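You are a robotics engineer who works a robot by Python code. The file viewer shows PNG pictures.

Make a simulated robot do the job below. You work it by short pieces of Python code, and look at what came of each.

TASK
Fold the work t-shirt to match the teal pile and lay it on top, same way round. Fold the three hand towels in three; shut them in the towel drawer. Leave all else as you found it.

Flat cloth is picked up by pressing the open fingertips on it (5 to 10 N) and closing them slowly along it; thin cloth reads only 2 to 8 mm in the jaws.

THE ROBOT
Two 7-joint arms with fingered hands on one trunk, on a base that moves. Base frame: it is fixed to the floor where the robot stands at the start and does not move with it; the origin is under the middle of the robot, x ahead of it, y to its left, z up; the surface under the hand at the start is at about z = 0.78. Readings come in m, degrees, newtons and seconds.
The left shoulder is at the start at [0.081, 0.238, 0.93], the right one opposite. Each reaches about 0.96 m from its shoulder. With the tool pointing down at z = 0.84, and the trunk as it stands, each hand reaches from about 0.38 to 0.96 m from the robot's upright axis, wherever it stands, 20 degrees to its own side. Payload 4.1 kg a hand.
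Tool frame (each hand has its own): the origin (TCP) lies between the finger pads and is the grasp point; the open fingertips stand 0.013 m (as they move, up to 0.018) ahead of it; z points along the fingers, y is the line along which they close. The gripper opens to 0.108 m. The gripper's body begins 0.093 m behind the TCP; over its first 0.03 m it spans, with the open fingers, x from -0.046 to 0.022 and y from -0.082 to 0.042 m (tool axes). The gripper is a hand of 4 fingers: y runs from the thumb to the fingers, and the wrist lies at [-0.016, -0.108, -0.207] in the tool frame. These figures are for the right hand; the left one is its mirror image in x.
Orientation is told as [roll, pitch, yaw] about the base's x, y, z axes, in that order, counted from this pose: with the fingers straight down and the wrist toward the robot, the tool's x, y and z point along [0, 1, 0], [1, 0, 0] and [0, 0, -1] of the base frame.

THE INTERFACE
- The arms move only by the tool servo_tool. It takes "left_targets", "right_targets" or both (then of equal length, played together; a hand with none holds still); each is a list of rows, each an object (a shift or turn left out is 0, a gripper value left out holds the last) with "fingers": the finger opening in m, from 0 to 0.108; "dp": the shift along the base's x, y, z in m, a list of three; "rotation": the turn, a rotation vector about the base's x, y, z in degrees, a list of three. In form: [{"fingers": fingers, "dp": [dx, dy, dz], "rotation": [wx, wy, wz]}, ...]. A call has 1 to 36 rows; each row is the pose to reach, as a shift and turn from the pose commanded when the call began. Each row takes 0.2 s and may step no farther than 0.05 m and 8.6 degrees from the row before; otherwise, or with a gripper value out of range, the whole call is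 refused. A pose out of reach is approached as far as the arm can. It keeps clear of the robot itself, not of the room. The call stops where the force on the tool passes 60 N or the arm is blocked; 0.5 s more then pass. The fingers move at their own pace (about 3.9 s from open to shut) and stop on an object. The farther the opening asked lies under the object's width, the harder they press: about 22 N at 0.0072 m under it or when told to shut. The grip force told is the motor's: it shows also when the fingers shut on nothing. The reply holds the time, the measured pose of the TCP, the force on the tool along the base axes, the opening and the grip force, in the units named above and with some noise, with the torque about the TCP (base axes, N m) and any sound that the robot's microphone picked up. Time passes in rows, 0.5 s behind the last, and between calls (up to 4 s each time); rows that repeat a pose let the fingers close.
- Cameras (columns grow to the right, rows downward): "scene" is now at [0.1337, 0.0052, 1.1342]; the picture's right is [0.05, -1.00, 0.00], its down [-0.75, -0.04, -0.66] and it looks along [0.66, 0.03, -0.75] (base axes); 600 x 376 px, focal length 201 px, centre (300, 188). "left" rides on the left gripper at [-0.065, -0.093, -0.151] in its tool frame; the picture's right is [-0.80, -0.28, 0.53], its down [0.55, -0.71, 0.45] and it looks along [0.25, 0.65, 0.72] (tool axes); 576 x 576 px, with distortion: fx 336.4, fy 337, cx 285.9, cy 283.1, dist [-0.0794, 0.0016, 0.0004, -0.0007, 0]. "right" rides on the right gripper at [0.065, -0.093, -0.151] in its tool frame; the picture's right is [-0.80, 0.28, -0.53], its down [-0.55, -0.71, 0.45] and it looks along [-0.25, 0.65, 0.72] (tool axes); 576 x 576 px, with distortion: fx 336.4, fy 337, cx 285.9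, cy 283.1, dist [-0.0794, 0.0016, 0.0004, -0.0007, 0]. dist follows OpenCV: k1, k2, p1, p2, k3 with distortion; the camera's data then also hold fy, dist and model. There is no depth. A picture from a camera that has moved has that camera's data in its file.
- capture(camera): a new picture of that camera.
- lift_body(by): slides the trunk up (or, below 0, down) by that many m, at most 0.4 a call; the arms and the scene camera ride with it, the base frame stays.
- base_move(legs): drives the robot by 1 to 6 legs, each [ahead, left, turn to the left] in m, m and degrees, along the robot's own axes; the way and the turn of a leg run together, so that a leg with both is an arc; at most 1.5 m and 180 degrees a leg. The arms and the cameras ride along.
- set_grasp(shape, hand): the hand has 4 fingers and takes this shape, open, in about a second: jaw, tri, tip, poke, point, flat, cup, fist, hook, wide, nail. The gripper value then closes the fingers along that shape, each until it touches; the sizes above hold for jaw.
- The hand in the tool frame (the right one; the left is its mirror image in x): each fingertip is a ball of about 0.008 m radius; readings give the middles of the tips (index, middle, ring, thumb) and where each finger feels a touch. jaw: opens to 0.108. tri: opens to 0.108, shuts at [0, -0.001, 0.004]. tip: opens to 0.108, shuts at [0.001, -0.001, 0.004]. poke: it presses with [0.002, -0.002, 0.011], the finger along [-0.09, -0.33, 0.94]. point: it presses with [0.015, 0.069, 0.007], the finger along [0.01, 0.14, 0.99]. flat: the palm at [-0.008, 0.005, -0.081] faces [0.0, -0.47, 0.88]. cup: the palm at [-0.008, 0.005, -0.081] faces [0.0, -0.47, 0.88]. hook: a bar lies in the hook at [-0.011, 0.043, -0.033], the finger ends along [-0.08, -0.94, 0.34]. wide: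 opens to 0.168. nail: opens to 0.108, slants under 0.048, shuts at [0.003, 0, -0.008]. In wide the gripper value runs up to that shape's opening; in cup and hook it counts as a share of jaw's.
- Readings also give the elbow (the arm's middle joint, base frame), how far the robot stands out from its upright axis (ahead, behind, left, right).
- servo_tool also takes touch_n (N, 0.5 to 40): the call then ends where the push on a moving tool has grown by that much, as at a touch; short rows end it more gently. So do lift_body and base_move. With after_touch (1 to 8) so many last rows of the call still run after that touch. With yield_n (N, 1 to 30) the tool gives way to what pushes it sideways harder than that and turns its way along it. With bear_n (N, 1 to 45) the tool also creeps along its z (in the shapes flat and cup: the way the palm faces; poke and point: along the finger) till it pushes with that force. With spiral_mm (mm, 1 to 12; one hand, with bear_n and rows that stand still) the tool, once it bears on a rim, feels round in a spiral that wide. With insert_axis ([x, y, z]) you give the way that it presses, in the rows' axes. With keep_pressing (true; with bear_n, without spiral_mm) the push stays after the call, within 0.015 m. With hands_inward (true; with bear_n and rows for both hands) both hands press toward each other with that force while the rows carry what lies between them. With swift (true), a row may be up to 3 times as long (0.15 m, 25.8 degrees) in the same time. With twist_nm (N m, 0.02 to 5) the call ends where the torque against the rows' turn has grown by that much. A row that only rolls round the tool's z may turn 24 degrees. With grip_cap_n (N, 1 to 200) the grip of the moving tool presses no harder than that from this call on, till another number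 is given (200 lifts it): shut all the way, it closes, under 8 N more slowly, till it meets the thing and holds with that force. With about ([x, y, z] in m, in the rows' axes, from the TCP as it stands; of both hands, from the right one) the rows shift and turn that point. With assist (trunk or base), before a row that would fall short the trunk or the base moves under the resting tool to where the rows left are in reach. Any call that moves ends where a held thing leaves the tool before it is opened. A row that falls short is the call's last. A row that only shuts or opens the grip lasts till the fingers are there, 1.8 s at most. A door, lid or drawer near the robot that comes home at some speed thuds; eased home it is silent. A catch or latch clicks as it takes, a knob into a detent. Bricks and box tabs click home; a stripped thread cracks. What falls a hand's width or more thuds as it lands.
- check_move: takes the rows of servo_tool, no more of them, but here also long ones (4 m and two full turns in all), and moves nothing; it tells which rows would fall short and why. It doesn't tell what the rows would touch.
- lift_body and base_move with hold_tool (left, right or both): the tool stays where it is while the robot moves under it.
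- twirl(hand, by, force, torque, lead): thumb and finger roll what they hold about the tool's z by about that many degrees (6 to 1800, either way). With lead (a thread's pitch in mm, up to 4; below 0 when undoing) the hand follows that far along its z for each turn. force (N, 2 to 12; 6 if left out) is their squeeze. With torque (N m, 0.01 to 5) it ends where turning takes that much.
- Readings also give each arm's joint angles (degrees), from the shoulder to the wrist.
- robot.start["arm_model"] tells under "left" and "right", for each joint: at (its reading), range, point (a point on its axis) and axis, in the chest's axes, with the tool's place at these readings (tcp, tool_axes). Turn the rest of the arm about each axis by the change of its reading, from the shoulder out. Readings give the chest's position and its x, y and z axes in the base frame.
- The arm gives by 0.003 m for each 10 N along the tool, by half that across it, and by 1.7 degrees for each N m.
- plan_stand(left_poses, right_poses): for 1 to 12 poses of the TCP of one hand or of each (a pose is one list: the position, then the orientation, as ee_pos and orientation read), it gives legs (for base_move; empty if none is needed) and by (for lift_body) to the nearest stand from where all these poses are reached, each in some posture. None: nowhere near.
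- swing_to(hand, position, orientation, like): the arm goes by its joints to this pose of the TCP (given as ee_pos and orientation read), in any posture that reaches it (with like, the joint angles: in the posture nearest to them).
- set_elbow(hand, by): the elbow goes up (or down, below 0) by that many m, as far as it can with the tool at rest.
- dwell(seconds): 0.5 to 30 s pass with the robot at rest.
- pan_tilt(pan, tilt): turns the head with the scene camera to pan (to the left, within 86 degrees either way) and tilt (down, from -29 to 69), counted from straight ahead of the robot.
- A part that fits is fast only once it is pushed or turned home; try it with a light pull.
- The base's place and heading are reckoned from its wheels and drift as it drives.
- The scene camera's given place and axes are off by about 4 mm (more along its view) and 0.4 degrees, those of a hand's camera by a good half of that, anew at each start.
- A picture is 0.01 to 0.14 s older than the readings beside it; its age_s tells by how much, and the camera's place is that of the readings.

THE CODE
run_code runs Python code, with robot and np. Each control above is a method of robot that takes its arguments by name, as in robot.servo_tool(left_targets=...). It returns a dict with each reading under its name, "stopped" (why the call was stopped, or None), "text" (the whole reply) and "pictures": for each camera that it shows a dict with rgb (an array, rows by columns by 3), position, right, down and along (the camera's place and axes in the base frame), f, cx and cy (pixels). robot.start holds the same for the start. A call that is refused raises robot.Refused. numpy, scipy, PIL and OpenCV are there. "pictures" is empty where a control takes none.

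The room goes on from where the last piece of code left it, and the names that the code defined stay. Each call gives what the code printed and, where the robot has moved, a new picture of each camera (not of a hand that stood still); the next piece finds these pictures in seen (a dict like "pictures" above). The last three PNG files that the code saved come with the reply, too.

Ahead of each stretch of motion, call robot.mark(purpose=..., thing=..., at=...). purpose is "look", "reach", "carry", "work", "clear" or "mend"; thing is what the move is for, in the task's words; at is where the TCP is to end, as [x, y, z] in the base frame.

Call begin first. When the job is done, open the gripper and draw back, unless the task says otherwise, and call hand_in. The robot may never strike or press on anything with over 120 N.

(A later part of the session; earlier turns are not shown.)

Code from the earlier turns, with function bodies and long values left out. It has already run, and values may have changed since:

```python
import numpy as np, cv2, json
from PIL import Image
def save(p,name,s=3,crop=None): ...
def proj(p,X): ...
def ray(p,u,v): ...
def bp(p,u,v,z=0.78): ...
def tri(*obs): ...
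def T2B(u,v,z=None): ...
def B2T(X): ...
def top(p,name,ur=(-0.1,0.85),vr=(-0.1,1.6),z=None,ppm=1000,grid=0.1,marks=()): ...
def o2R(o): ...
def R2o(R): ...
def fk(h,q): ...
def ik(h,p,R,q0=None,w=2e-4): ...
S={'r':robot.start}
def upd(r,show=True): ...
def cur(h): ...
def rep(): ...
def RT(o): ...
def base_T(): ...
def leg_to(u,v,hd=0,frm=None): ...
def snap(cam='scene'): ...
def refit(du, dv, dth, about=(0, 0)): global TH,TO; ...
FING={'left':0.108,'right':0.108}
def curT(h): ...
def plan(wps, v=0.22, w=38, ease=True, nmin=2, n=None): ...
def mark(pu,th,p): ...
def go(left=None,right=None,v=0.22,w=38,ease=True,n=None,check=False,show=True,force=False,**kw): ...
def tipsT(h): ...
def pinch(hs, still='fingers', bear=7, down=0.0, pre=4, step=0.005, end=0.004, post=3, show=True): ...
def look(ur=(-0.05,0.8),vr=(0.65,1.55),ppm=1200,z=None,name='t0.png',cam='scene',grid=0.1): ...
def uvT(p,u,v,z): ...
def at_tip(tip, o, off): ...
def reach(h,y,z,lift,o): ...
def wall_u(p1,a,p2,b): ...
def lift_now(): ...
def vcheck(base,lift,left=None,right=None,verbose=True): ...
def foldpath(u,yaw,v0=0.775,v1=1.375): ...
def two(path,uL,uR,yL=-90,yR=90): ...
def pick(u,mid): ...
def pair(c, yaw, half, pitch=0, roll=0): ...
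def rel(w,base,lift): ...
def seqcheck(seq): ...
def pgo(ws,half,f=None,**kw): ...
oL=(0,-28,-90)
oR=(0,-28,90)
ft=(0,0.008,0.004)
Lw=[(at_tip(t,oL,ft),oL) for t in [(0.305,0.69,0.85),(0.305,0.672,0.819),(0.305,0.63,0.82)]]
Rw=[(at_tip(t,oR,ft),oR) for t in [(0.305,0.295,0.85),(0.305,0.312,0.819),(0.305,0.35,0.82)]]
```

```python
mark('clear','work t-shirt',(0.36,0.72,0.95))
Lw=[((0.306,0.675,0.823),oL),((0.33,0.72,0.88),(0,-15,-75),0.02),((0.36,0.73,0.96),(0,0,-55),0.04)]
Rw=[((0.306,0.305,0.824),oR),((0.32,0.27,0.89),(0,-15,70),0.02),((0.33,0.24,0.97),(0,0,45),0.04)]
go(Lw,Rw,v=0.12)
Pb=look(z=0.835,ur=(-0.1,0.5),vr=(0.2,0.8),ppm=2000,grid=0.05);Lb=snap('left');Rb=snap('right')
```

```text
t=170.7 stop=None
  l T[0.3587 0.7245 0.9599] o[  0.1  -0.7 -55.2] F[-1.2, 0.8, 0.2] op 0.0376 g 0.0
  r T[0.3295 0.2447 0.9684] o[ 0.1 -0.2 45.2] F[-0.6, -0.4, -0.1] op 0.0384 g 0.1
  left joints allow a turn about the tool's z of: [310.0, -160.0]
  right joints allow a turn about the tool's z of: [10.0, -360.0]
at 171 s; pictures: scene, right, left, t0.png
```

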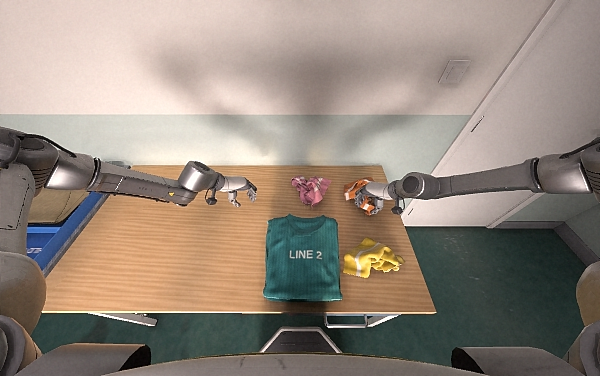

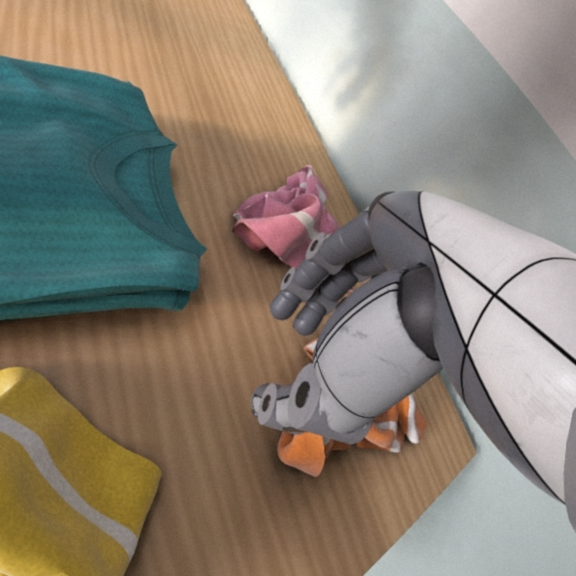

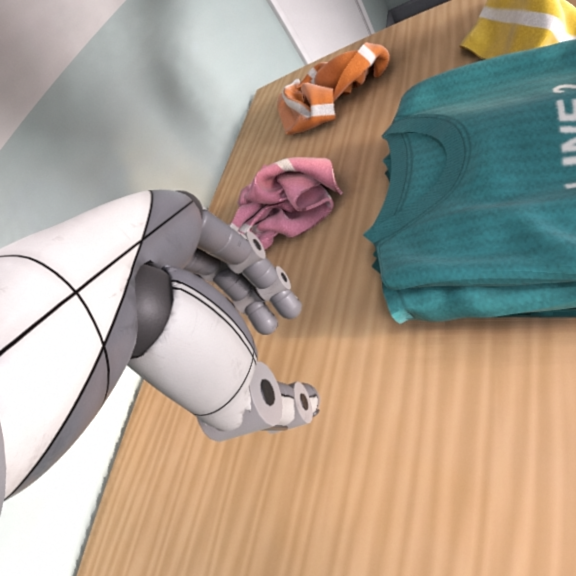

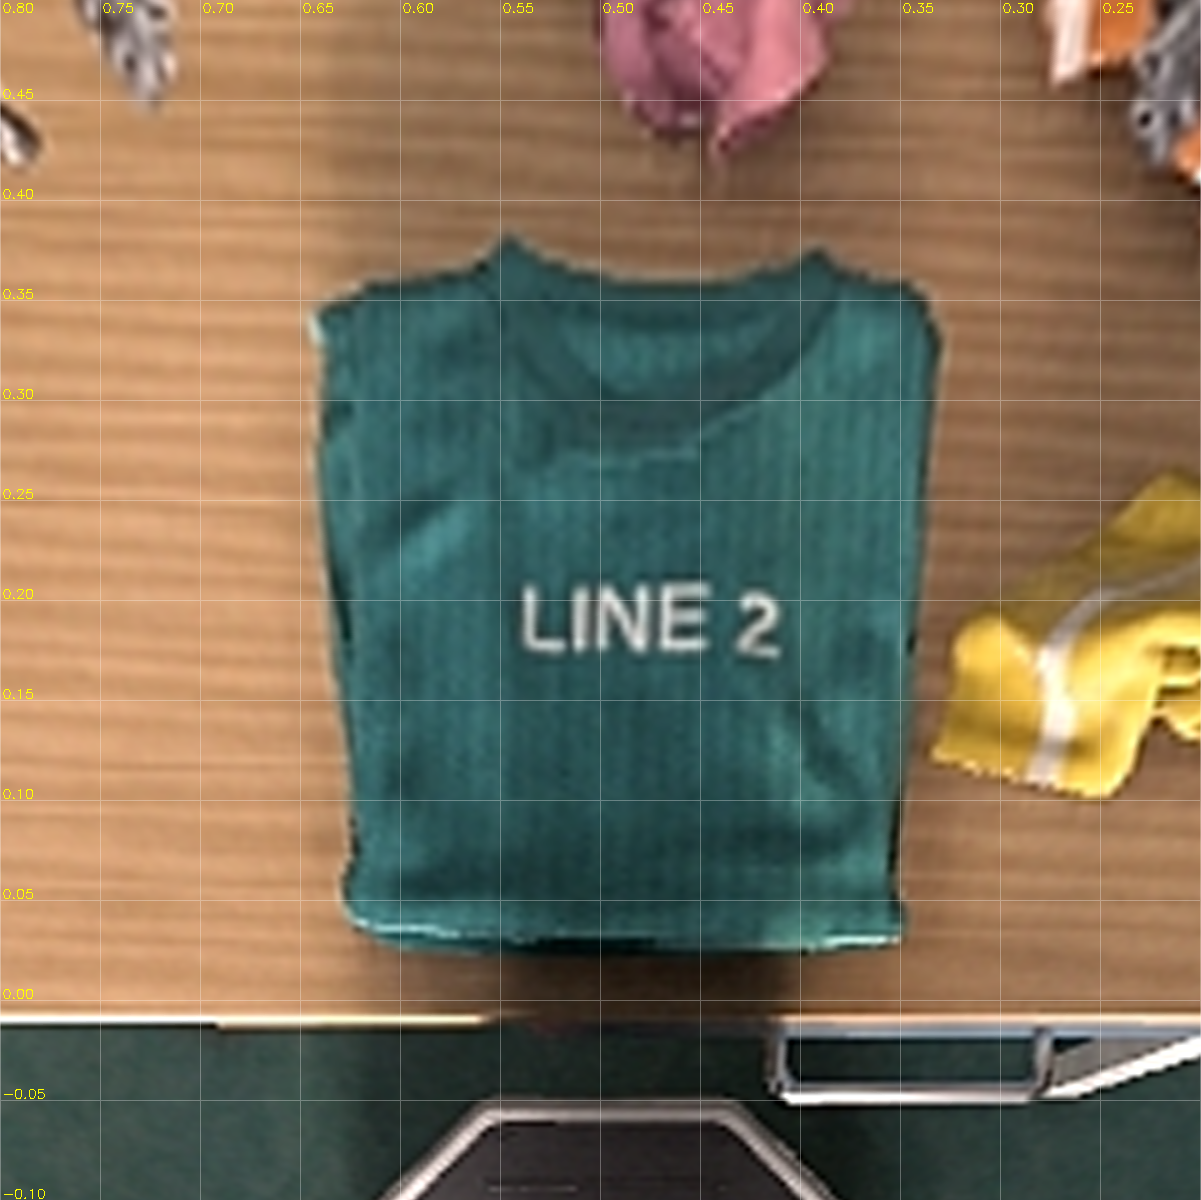

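```python
for n,l,r in (('neckL',(363,234),(177,145)),('neckR',(382,136),(207,249))):
    X,e=tri((Lb,*l),(Rb,*r));print(n,B2T(X),np.round(e,4))
save(Lb,'c0.png',4,(330,30,576,340));save(Rb,'c1.png',4,(0,40,240,340))
for z in (0.81,0.825,0.84): print(z,'Lcorner',B2T(bp(Lb,400,324,z)),B2T(bp(Pb,*uvT(Pb,0.335,0.643,0.835),z)),'R',B2T(bp(Rb,190,292,z)),B2T(bp(Rb,183,308,z)),B2T(bp(Pb,*uvT(Pb,0.33,0.329,0.835),z)))
```

```text
neckL [0.3948 0.5485 0.8258] [0.0008 0.0008]
neckR [0.3885 0.3942 0.8258] [0.0008 0.0008]
0.81 Lcorner [0.3486 0.6483 0.81  ] [0.3495 0.6477 0.81  ] R [0.3627 0.3528 0.81  ] [0.3502 0.3363 0.81  ] [0.3443 0.3238 0.81  ]
0.825 Lcorner [0.3437 0.6541 0.825 ] [0.3408 0.6449 0.825 ] R [0.3556 0.3465 0.825 ] [0.3438 0.3309 0.825 ] [0.3357 0.3269 0.825 ]
0.84 Lcorner [0.3388 0.6599 0.84  ] [0.3321 0.6421 0.84  ] R [0.3486 0.3402 0.84  ] [0.3373 0.3254 0.84  ] [0.3272 0.3301 0.84  ]
at 171 s; pictures: c0.png, c1.png
```

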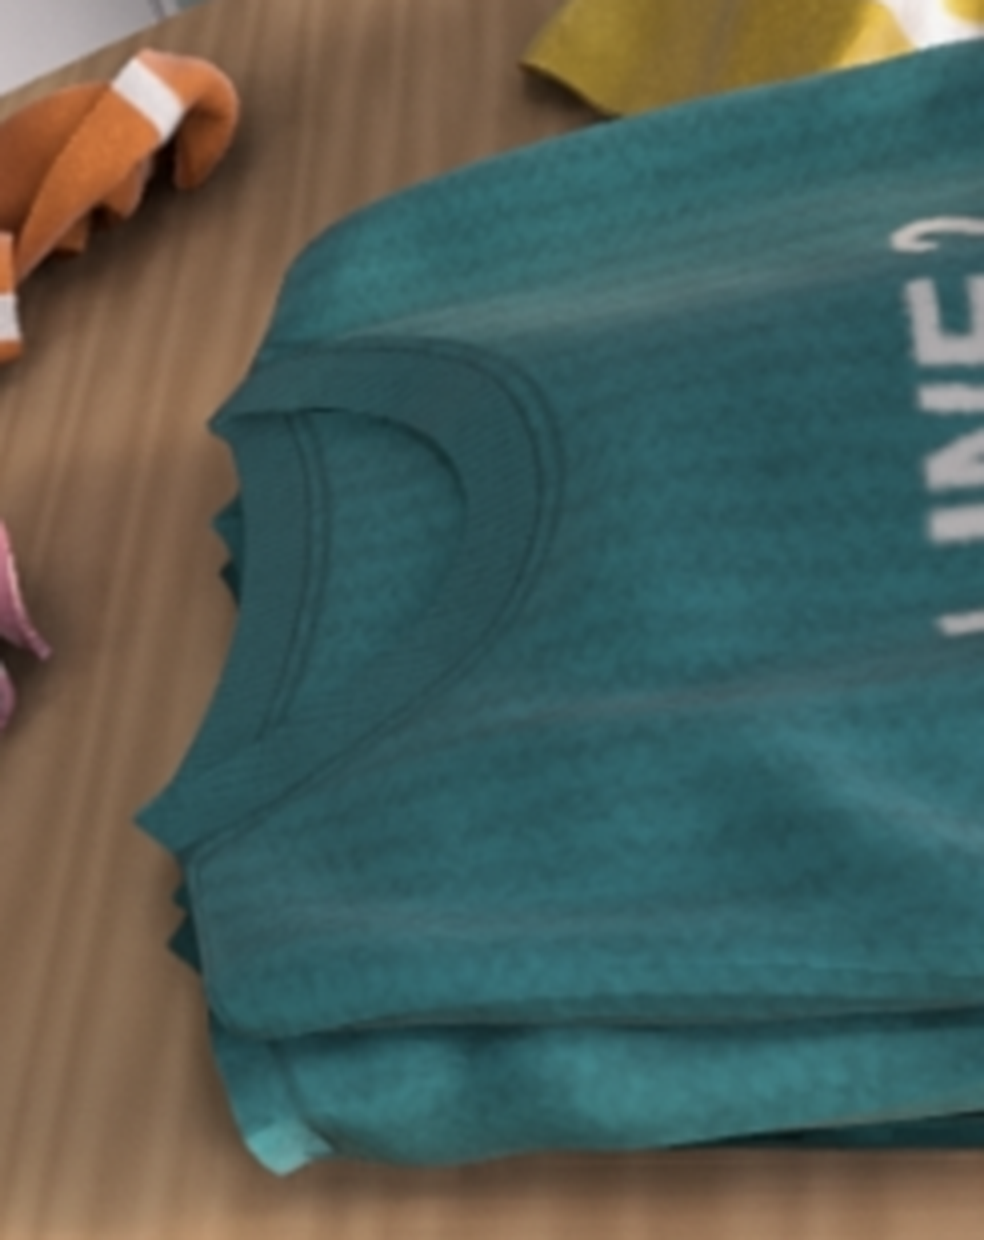

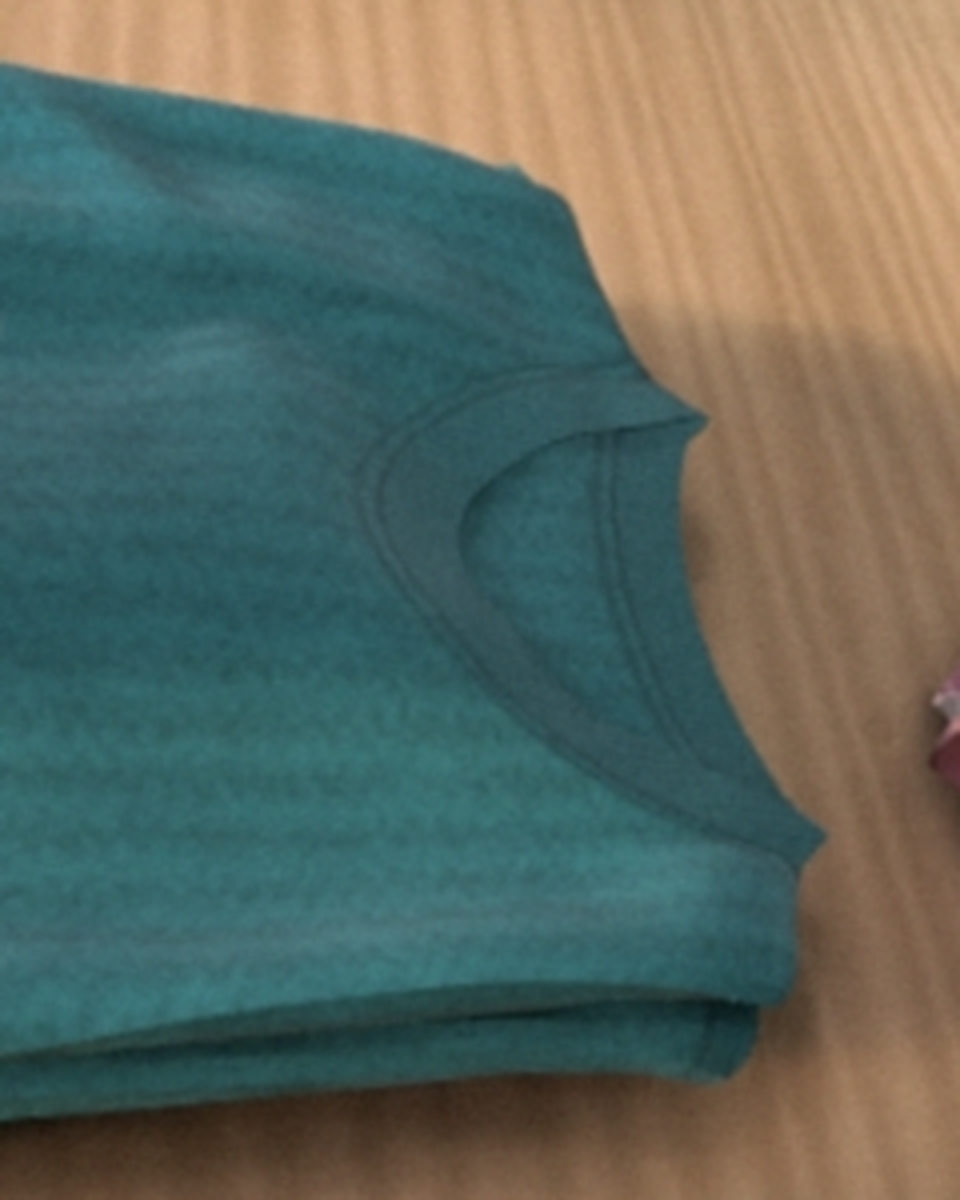

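```python
mark('work','work t-shirt',(0.31,0.72,0.85))
upd(robot.set_grasp(shape='flat',hand='left'),False);upd(robot.set_grasp(shape='flat',hand='right'))
print(S['r']['left_fingertips'],S['r']['right_fingertips'])
```

```text
t=172.5 stop=None
  l T[0.3591 0.7243 0.9601] o[  0.1  -0.7 -55.2] F[-1.2, 0.8, 0.1] op 0.1037 g 0.1
  r T[0.3297 0.2449 0.9685] o[ 0.1 -0.2 45.3] F[-0.6, -0.3, -0.1] op 0.1037 g 0.1
[[-0.0133, 0.1037, -0.0269], [0.0127, 0.1161, -0.0211], [0.0353, 0.1052, -0.0253], [-0.0142, 0.0531, -0.031]] [[0.0127, 0.1003, -0.0225], [-0.0114, 0.1078, -0.0143], [-0.0341, 0.1007, -0.021], [0.0133, 0.05, -0.0258]]
at 173 s; pictures: scene, right, left
```

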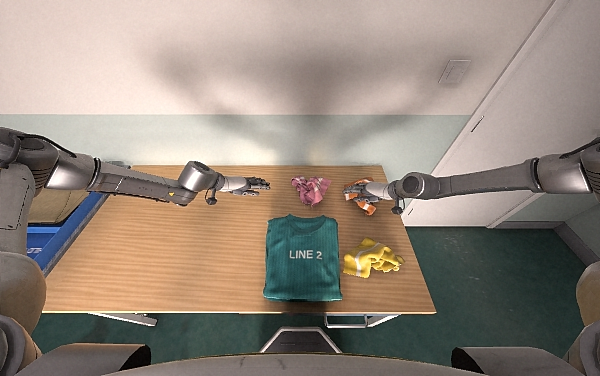

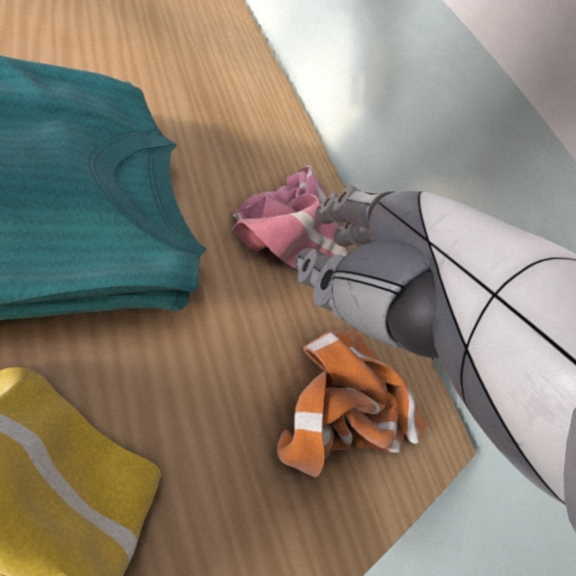

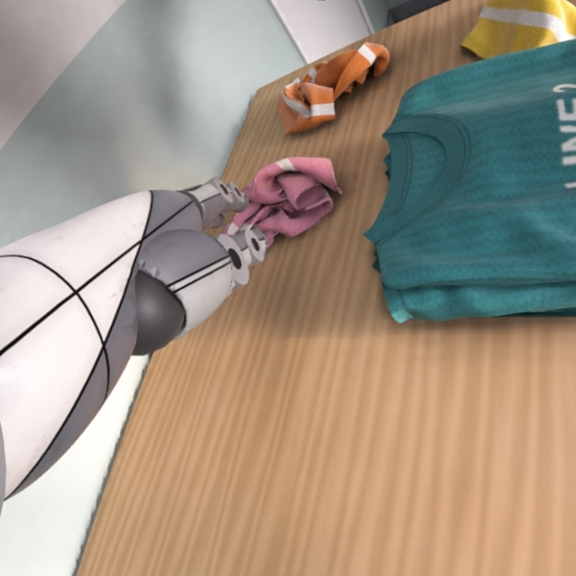

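```python
FING.update(left=0.108,right=0.108)
oL=(0,-8,-90);oR=(0,-8,90);mL=(0.0127,0.1161,-0.0211);mR=(-0.0127,0.1161,-0.0211)
Lw=[(at_tip((0.335,0.68,0.89),(0,-4,-82),mL),(0,-4,-82)),(at_tip((0.32,0.668,0.829),oL,mL),oL)]
Rw=[(at_tip((0.335,0.30,0.90),(0,-4,82),mR),(0,-4,82)),(at_tip((0.32,0.308,0.829),oR,mR),oR)]
print(Lw,Rw)
go(Lw,Rw,v=0.14)
print(tipsT('left'));print(tipsT('right'))
```

```text
[((np.float64(0.3065098021166642), np.float64(0.7914650254178606), np.float64(0.8608526719378248)), (0, -4, -82)), ((np.float64(0.30729999999999996), np.float64(0.7800335703506389), np.float64(0.7919473467280892)), (0, -8, -90))] [((np.float64(0.3065098021166642), np.float64(0.18853497458213944), np.float64(0.8708526719378248)), (0, -4, 82)), ((np.float64(0.30729999999999996), np.float64(0.19596642964936106), np.float64(0.7919473467280892)), (0, -8, 90))]
t=175.8 stop=None
  l T[0.307  0.7795 0.792 ] o[ -0.1  -7.9 -89.8] F[-0.4, 1.6, 1.2] op 0.1037 g 0.0
  r T[0.3069 0.1956 0.7924] o[-0.2 -8.1 89.6] F[-0.1, -0.2, 1.2] op 0.0000 g 0.1
  left joints allow a turn about the tool's z of: [30.0, -260.0]
  right joints allow a turn about the tool's z of: [260.0, -20.0]
[[0.294  0.6804 0.8329]
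 [0.3201 0.6674 0.8288]
 [0.3427 0.6788 0.8315]
 [0.293  0.7311 0.83  ]]
[[0.2957 0.2947 0.8328]
 [0.319  0.3066 0.83  ]
 [0.342  0.2952 0.8334]
 [0.2932 0.2448 0.8305]]
at 176 s; pictures: scene, right, left
```

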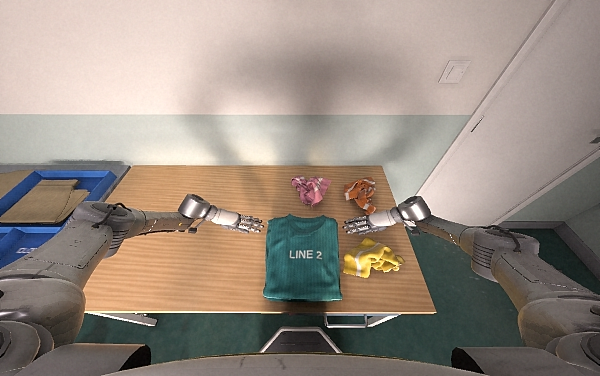

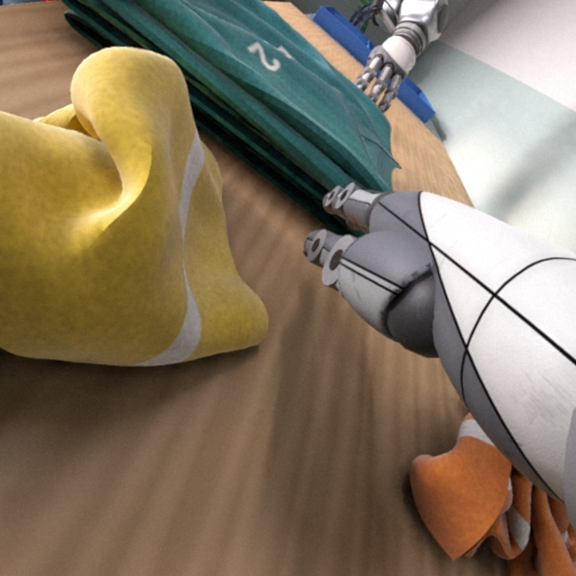

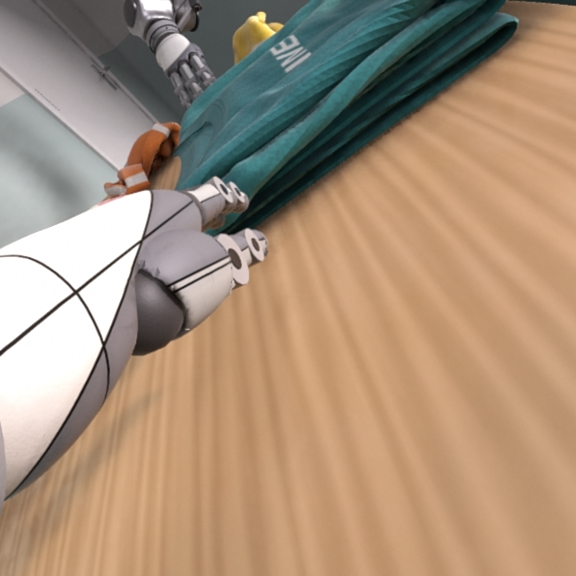

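```python
Lb=snap('left');Rb=snap('right')
def side(p,v,name,ur=(0.1,0.42),zr=(0.77,0.88),ppm=3500,marks=()):
    us=np.arange(ur[0],ur[1],1/ppm);zs=np.arange(zr[1],zr[0],-1/ppm);U,Z=np.meshgrid(us,zs)
    X=T2B(U,np.zeros_like(U)+v,Z);uv=np.nan_to_num(proj(p,X),nan=-10).astype(np.float32)
    im=cv2.remap(p['rgb'],uv[...,0]-.5,uv[...,1]-.5,cv2.INTER_CUBIC)
    im=np.clip(im*1.5,0,255).astype(np.uint8)
    for z in np.arange(0.78,0.88,0.01):
        y=int((zr[1]-z)*ppm);cv2.line(im,(0,y),(60,y),(255,255,255),1);cv2.line(im,(500,y),(520,y),(255,255,255),1);cv2.putText(im,'%.2f'%z,(2,y-2),0,0.45,(255,255,0),1)
    for m in marks: cv2.circle(im,(int((m[0]-ur[0])*ppm),int((zr[1]-m[2])*ppm)),int(0.008*ppm),(255,0,0),1)
    Image.fromarray(im).save(name)
side(Lb,0.632,'c0.png',marks=tipsT('left')[:3]);side(Rb,0.343,'c1.png',marks=tipsT('right')[:3])
```

```text
at 176 s; pictures: c0.png, c1.png
```

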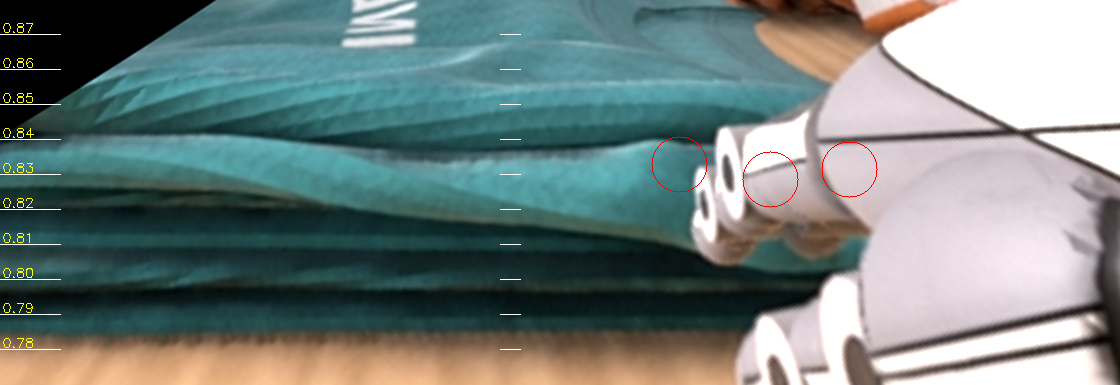

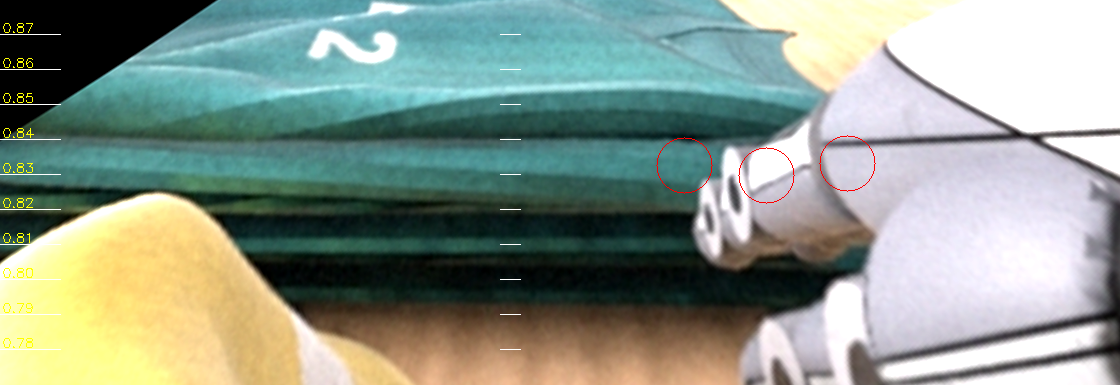

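```python
Lw=[(at_tip((0.315,0.655,0.832),oL,mL),oL),(at_tip((0.315,0.60,0.832),oL,mL),oL)]
Rw=[(at_tip((0.315,0.322,0.8315),oR,mR),oR),(at_tip((0.315,0.378,0.8315),oR,mR),oR)]
go(Lw,Rw,v=0.025,touch_n=12)
print(tipsT('left'));print(tipsT('right'))
Pb=look(z=0.835,ur=(-0.1,0.5),vr=(0.2,0.8),ppm=2000,grid=0.05)
```

```text
t=179.7 stop=None
  l T[0.3021 0.7122 0.7949] o[ -0.2  -8.  -90.3] F[-1.5, 2.8, 0.5] op 0.1037 g 0.0
  r T[0.3022 0.2664 0.7947] o[-0.1 -8.2 90.2] F[0.2, -1.6, 0.1] op 0.0000 g 0.1
  left joints allow a turn about the tool's z of: [60.0, -250.0]
  right joints allow a turn about the tool's z of: [250.0, -50.0]
[[0.2883 0.6134 0.836 ]
 [0.3126 0.6017 0.8305]
 [0.3369 0.6114 0.8345]
 [0.2878 0.6641 0.833 ]]
[[0.29   0.3652 0.8353]
 [0.3136 0.3771 0.8327]
 [0.3363 0.3663 0.8358]
 [0.288  0.3154 0.8329]]
at 180 s; pictures: scene, right, left, t0.png
```

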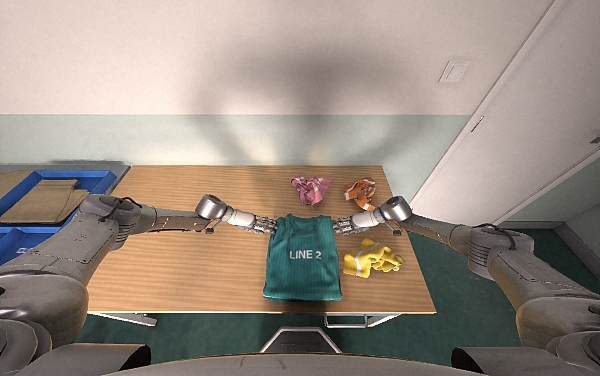

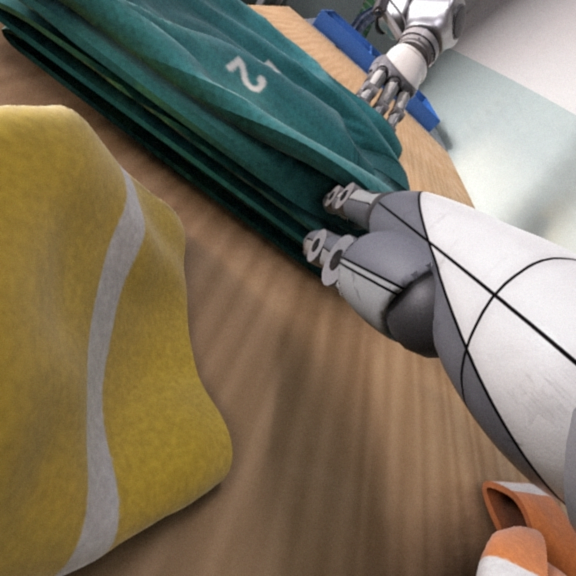

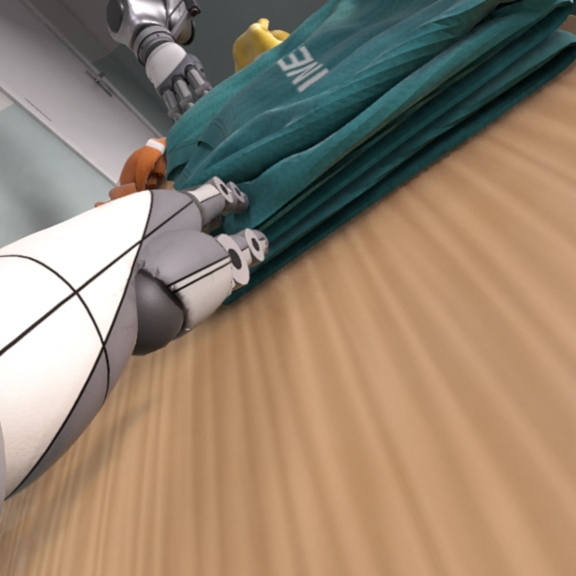

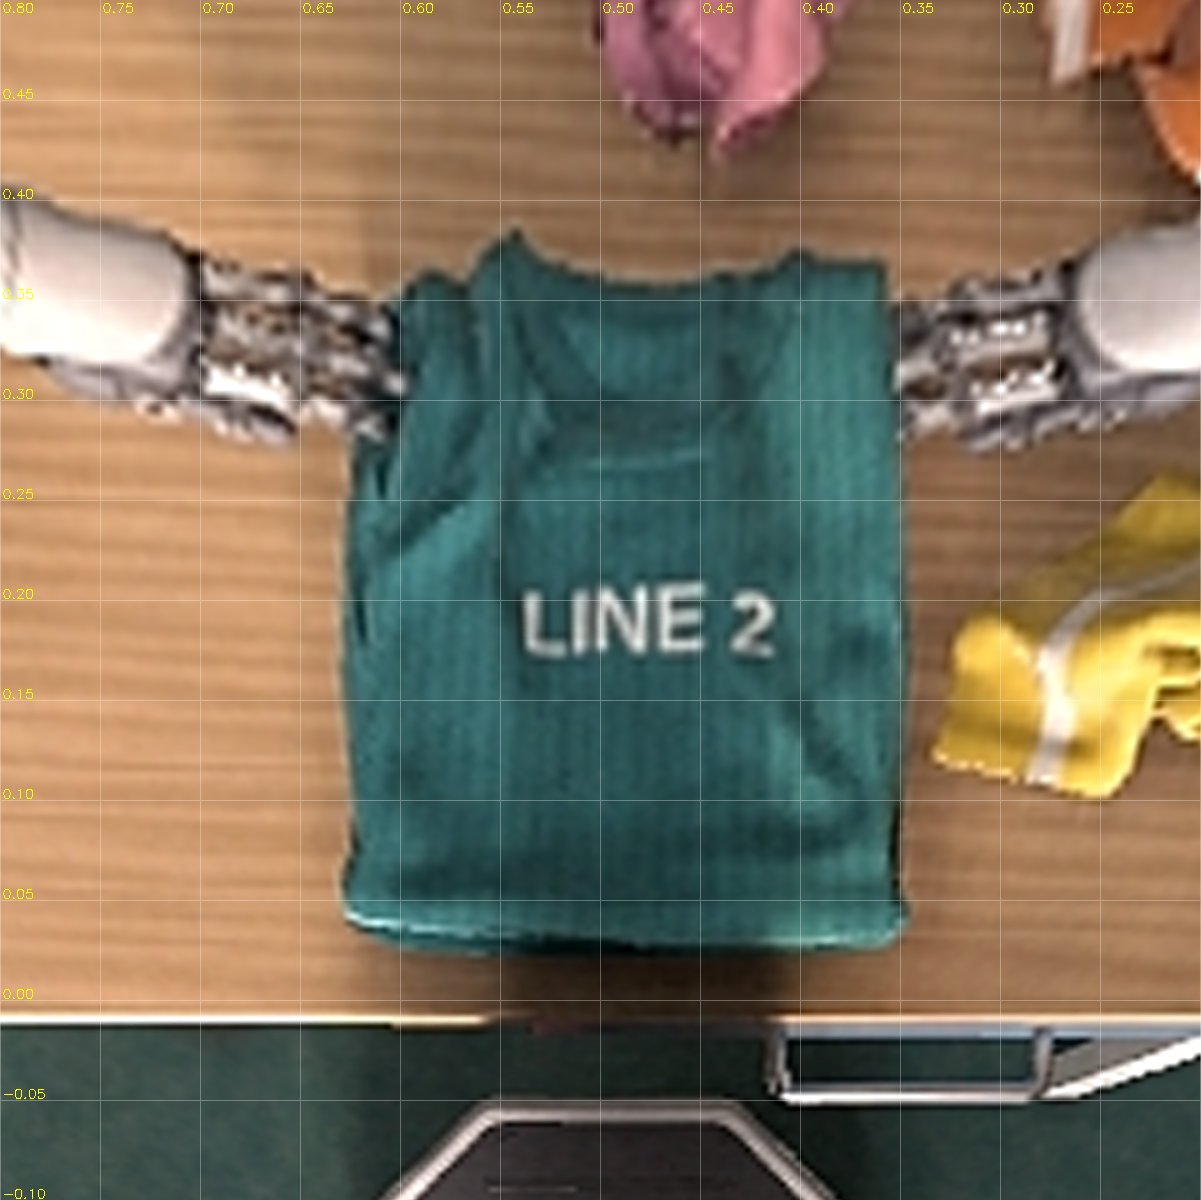

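```python
mark('clear','work t-shirt',(0.33,0.80,0.90))
Lw=[(at_tip((0.315,0.607,0.84),oL,mL),oL),(at_tip((0.315,0.66,0.85),oL,mL),oL),(at_tip((0.33,0.69,0.94),(0,0,-70),mL),(0,0,-70))]
Rw=[(at_tip((0.315,0.37,0.834),oR,mR),oR),(at_tip((0.315,0.32,0.838),oR,mR),oR),(at_tip((0.33,0.29,0.94),(0,0,70),mR),(0,0,70))]
go(Lw,Rw,v=0.08)
Pb=look(z=0.835,ur=(-0.1,0.5),vr=(0.2,0.8),ppm=2000,grid=0.05)
```

```text
t=183.1 stop=None
  l T[0.2784 0.7958 0.9188] o[  0.3   0.  -69.9] F[-0.6, 0.0, 0.1] op 0.1037 g 0.0
  r T[0.2787 0.1848 0.9189] o[-0.1  0.2 69.8] F[-0.4, -0.5, -1.0] op 0.0000 g 0.1
  left joints allow a turn about the tool's z of: [280.0, -180.0]
  right joints allow a turn about the tool's z of: [30.0, -280.0]
at 183 s; pictures: scene, right, left, t0.png
```

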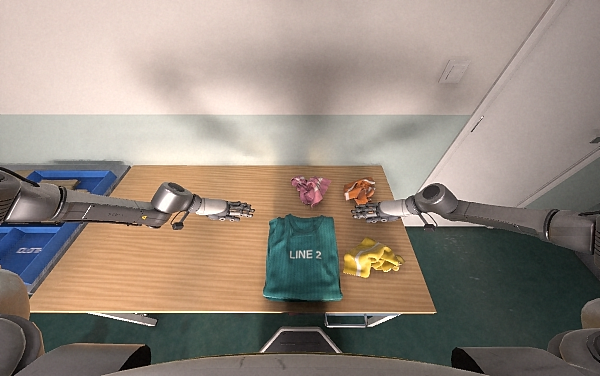

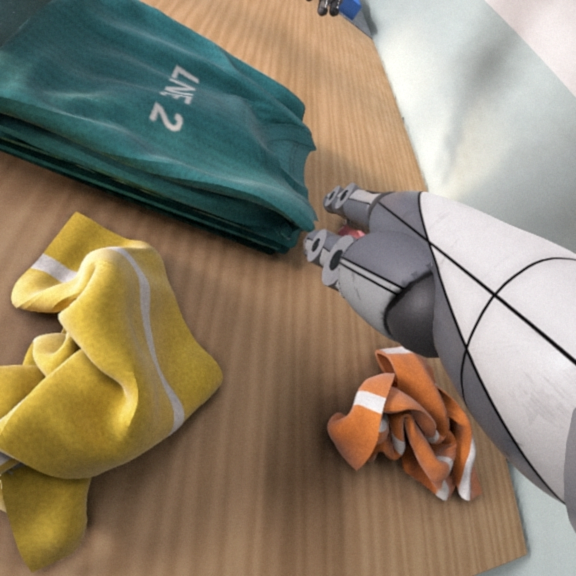

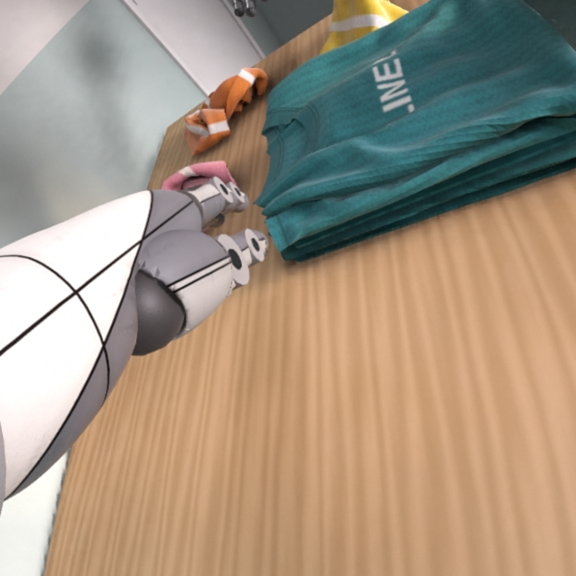

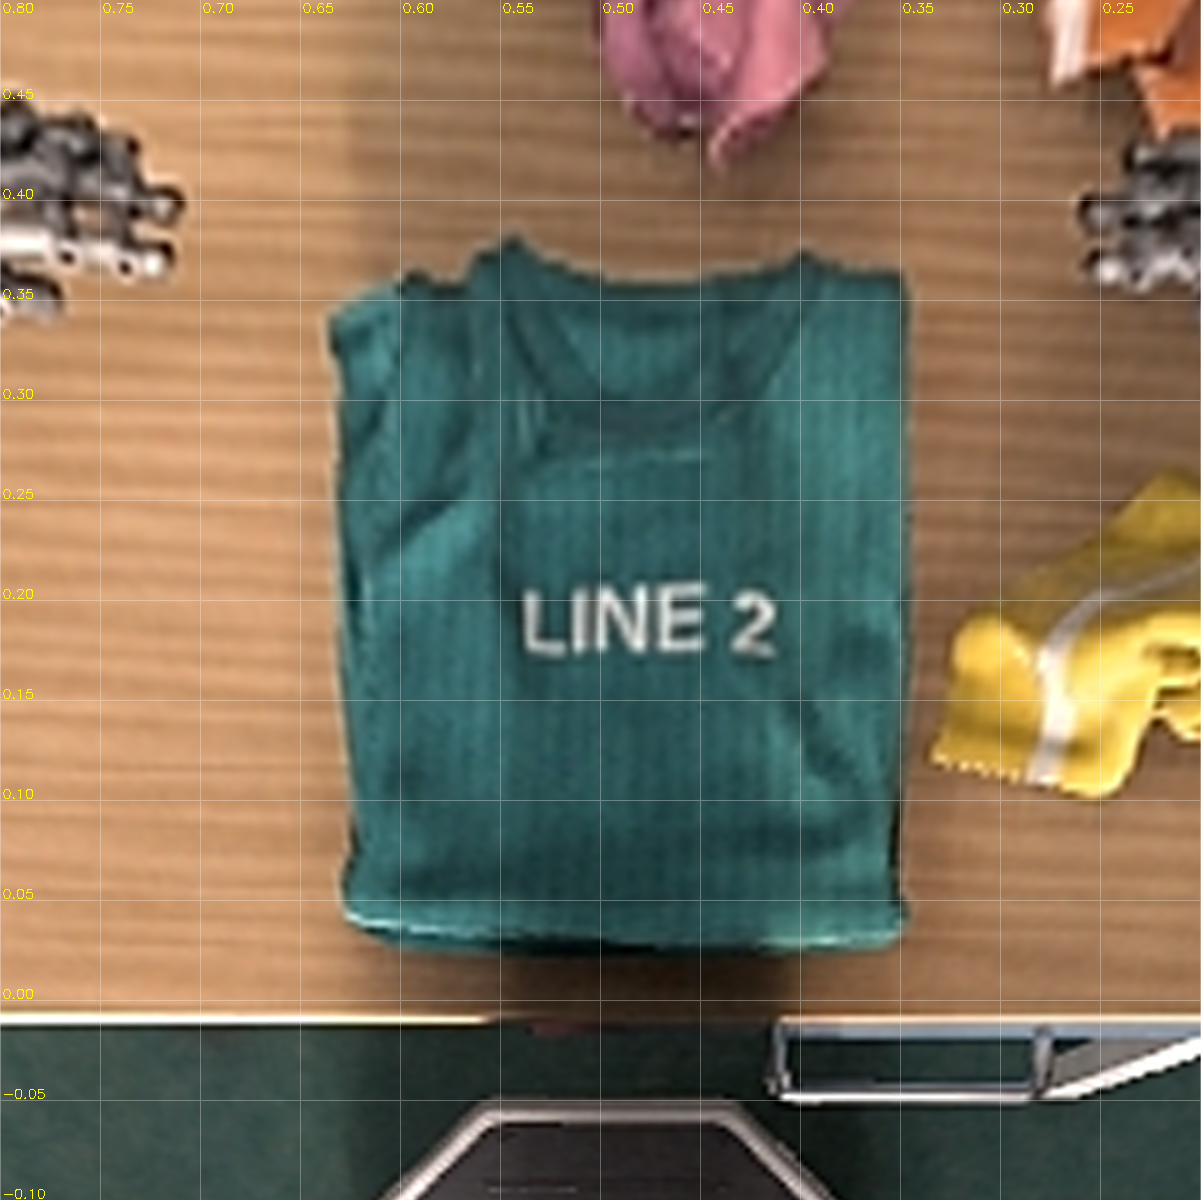

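```python
mark('reach','hand towels',(0.42,0.07,0.93))
upd(robot.set_grasp(shape='jaw',hand='left'),False);upd(robot.set_grasp(shape='jaw',hand='right'),False);FING.update(left=0.108,right=0.108)
go([((0.38,0.70,1.06),(0,0,-30),0.07),((0.44,0.60,1.17),(0,0,0),0.04)],[((0.37,0.12,1.06),(0,0,30),0.07),((0.42,0.06,1.16),(0,0,0),0.04)],v=0.22,show=False)
upd(robot.lift_body(by=-0.23));print(lift_now())
Pb=snap();Lb=snap('left');Rb=snap('right')
save(Rb,'c0.png',3,(0,40,400,400));save(Lb,'c1.png',3,(176,40,576,400));top(Pb,'t0.png',ur=(0.0,0.76),vr=(-0.02,0.7),ppm=1600,grid=0.05,z=0.80)
```

```text
Traceback (most recent call last):
  File "code62", line 3, in <module>
    go([((0.38,0.70,1.06),(0,0,-30),0.07),((0.44,0.60,1.17),(0,0,0),0.04)],[((0.37,0.12,1.06),(0,0,30),0.07),((0.42,0.06,1.16),(0,0,0),0.04)],v=0.22,show=False)
    ~~^^^^^^^^^^^^^^^^^^^^^^^^^^^^^^^^^^^^^^^^^^^^^^^^^^^^^^^^^^^^^^^^^^^^^^^^^^^^^^^^^^^^^^^^^^^^^^^^^^^^^^^^^^^^^^^^^^^^^^^^^^^^^^^^^^^^^^^^^^^^^^^^^^^^^^^^^^
  File "code10", line 8, in go
    if 'short' in txt and not force: raise RuntimeError(txt)
                                     ^^^^^^^^^^^^^^^^^^^^^^^
RuntimeError: right hand would fall short: row 11, 12 (row 11: joint 3, 7 at its end (1 is at the shoulder); short by 0.01 m and 3.0 degrees; another posture of the arm reaches the last pose; with assist the robot looks for a place from which the rows are in reach)
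at 185 s; pictures: scene, right
```

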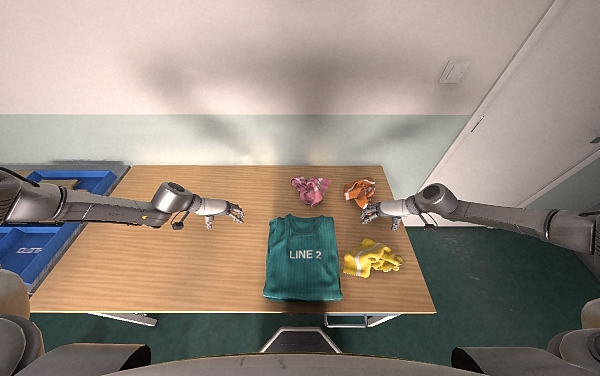

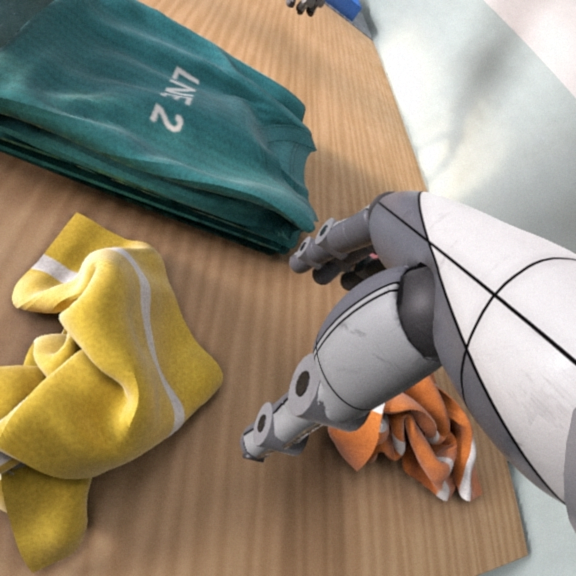

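```python
def joints(): 
    for h in('left','right'): print(h,S['r'][h+'_joint angles'],'elbow',B2T(S['r'][h+'_elbow']))
joints()
def to_chest(pT,oT,lift=None):
    r=S['r'];C=np.array(r['chest axes']).T;c=np.array(r['chest position'])
    if lift is not None: c=c+np.array([0,0,lift-lift_now()])
    return C.T@(T2B(*pT)-c),C.T@RT(oT)
for q0 in (S['r']['right_joint angles'],[60,50,-55,100,30,-70,75]):
    print(ik('right',*to_chest((0.42,0.06,1.16),(0,0,0)),q0))
```

```text
left [59.5, 66.8, -112.3, 90.5, -9.8, 15.8, 67.0] elbow [0.0584 1.0374 1.368 ]
right [41.5, 67.2, -81.8, 82.6, -48.3, 29.8, 95.2] elbow [ 0.0126 -0.0603  1.314 ]
(array([ 105.299 ,   75.0668, -145.    ,   85.2858,  -40.5116,    9.7776,  170.    ]), np.float64(0.01381124996701053))
(array([ 47.6366,  78.815 , -56.7723, 106.2468,  56.1877, -52.1804,  49.7692]), np.float64(2.4929843090864e-06))
at 185 s; pictures: none, as the robot has not moved
```

```python
QN=[60,55,-55,100,35,-70,70]
def swing(h,pT,oT,like=None,show=False):
    q,e=ik(h,*to_chest(pT,oT),QN if like is None else like);print(h,q.round(),round(e,4))
    return upd(robot.swing_to(hand=h,position=T2B(*pT).tolist(),orientation=R2o(RT(oT)).tolist(),like=q.tolist()),show)
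swing('right',(0.42,0.06,1.16),(0,0,0));swing('left',(0.44,0.60,1.17),(0,0,0))
upd(robot.lift_body(by=-0.23));print(lift_now());joints()
Pb=snap();Lb=snap('left');Rb=snap('right')
save(Rb,'c0.png',3,(0,40,400,400));save(Lb,'c1.png',3,(176,40,576,400));top(Pb,'t0.png',ur=(0.0,0.76),vr=(-0.02,0.7),ppm=1600,grid=0.05,z=0.80)
```

```text
right [ 48.  79. -57. 106.  56. -52.  50.] 0.0
left [ 76.  48. -82. 109.  45. -72.  86.] 0.0
t=193.9 stop=None
  l T[0.4397 0.6004 0.9403] o[ 0.1 -0.2  0.1] F[-0.1, 1.5, 0.4] op 0.1051 g 0.1
  r T[0.4202 0.0587 0.9304] o[ 0.2 -0.1  0.3] F[1.1, 1.0, 0.7] op 0.1056 g 0.0
0.26250000000000007
left [74.3, 47.9, -79.2, 109.3, 44.2, -74.0, 85.3] elbow [0.1672 0.92   1.171 ]
right [46.1, 78.9, -54.6, 106.7, 56.2, -52.4, 49.1] elbow [-0.0093 -0.0887  1.169 ]
at 194 s; pictures: scene, right, left, c0.png, c1.png, t0.png
```

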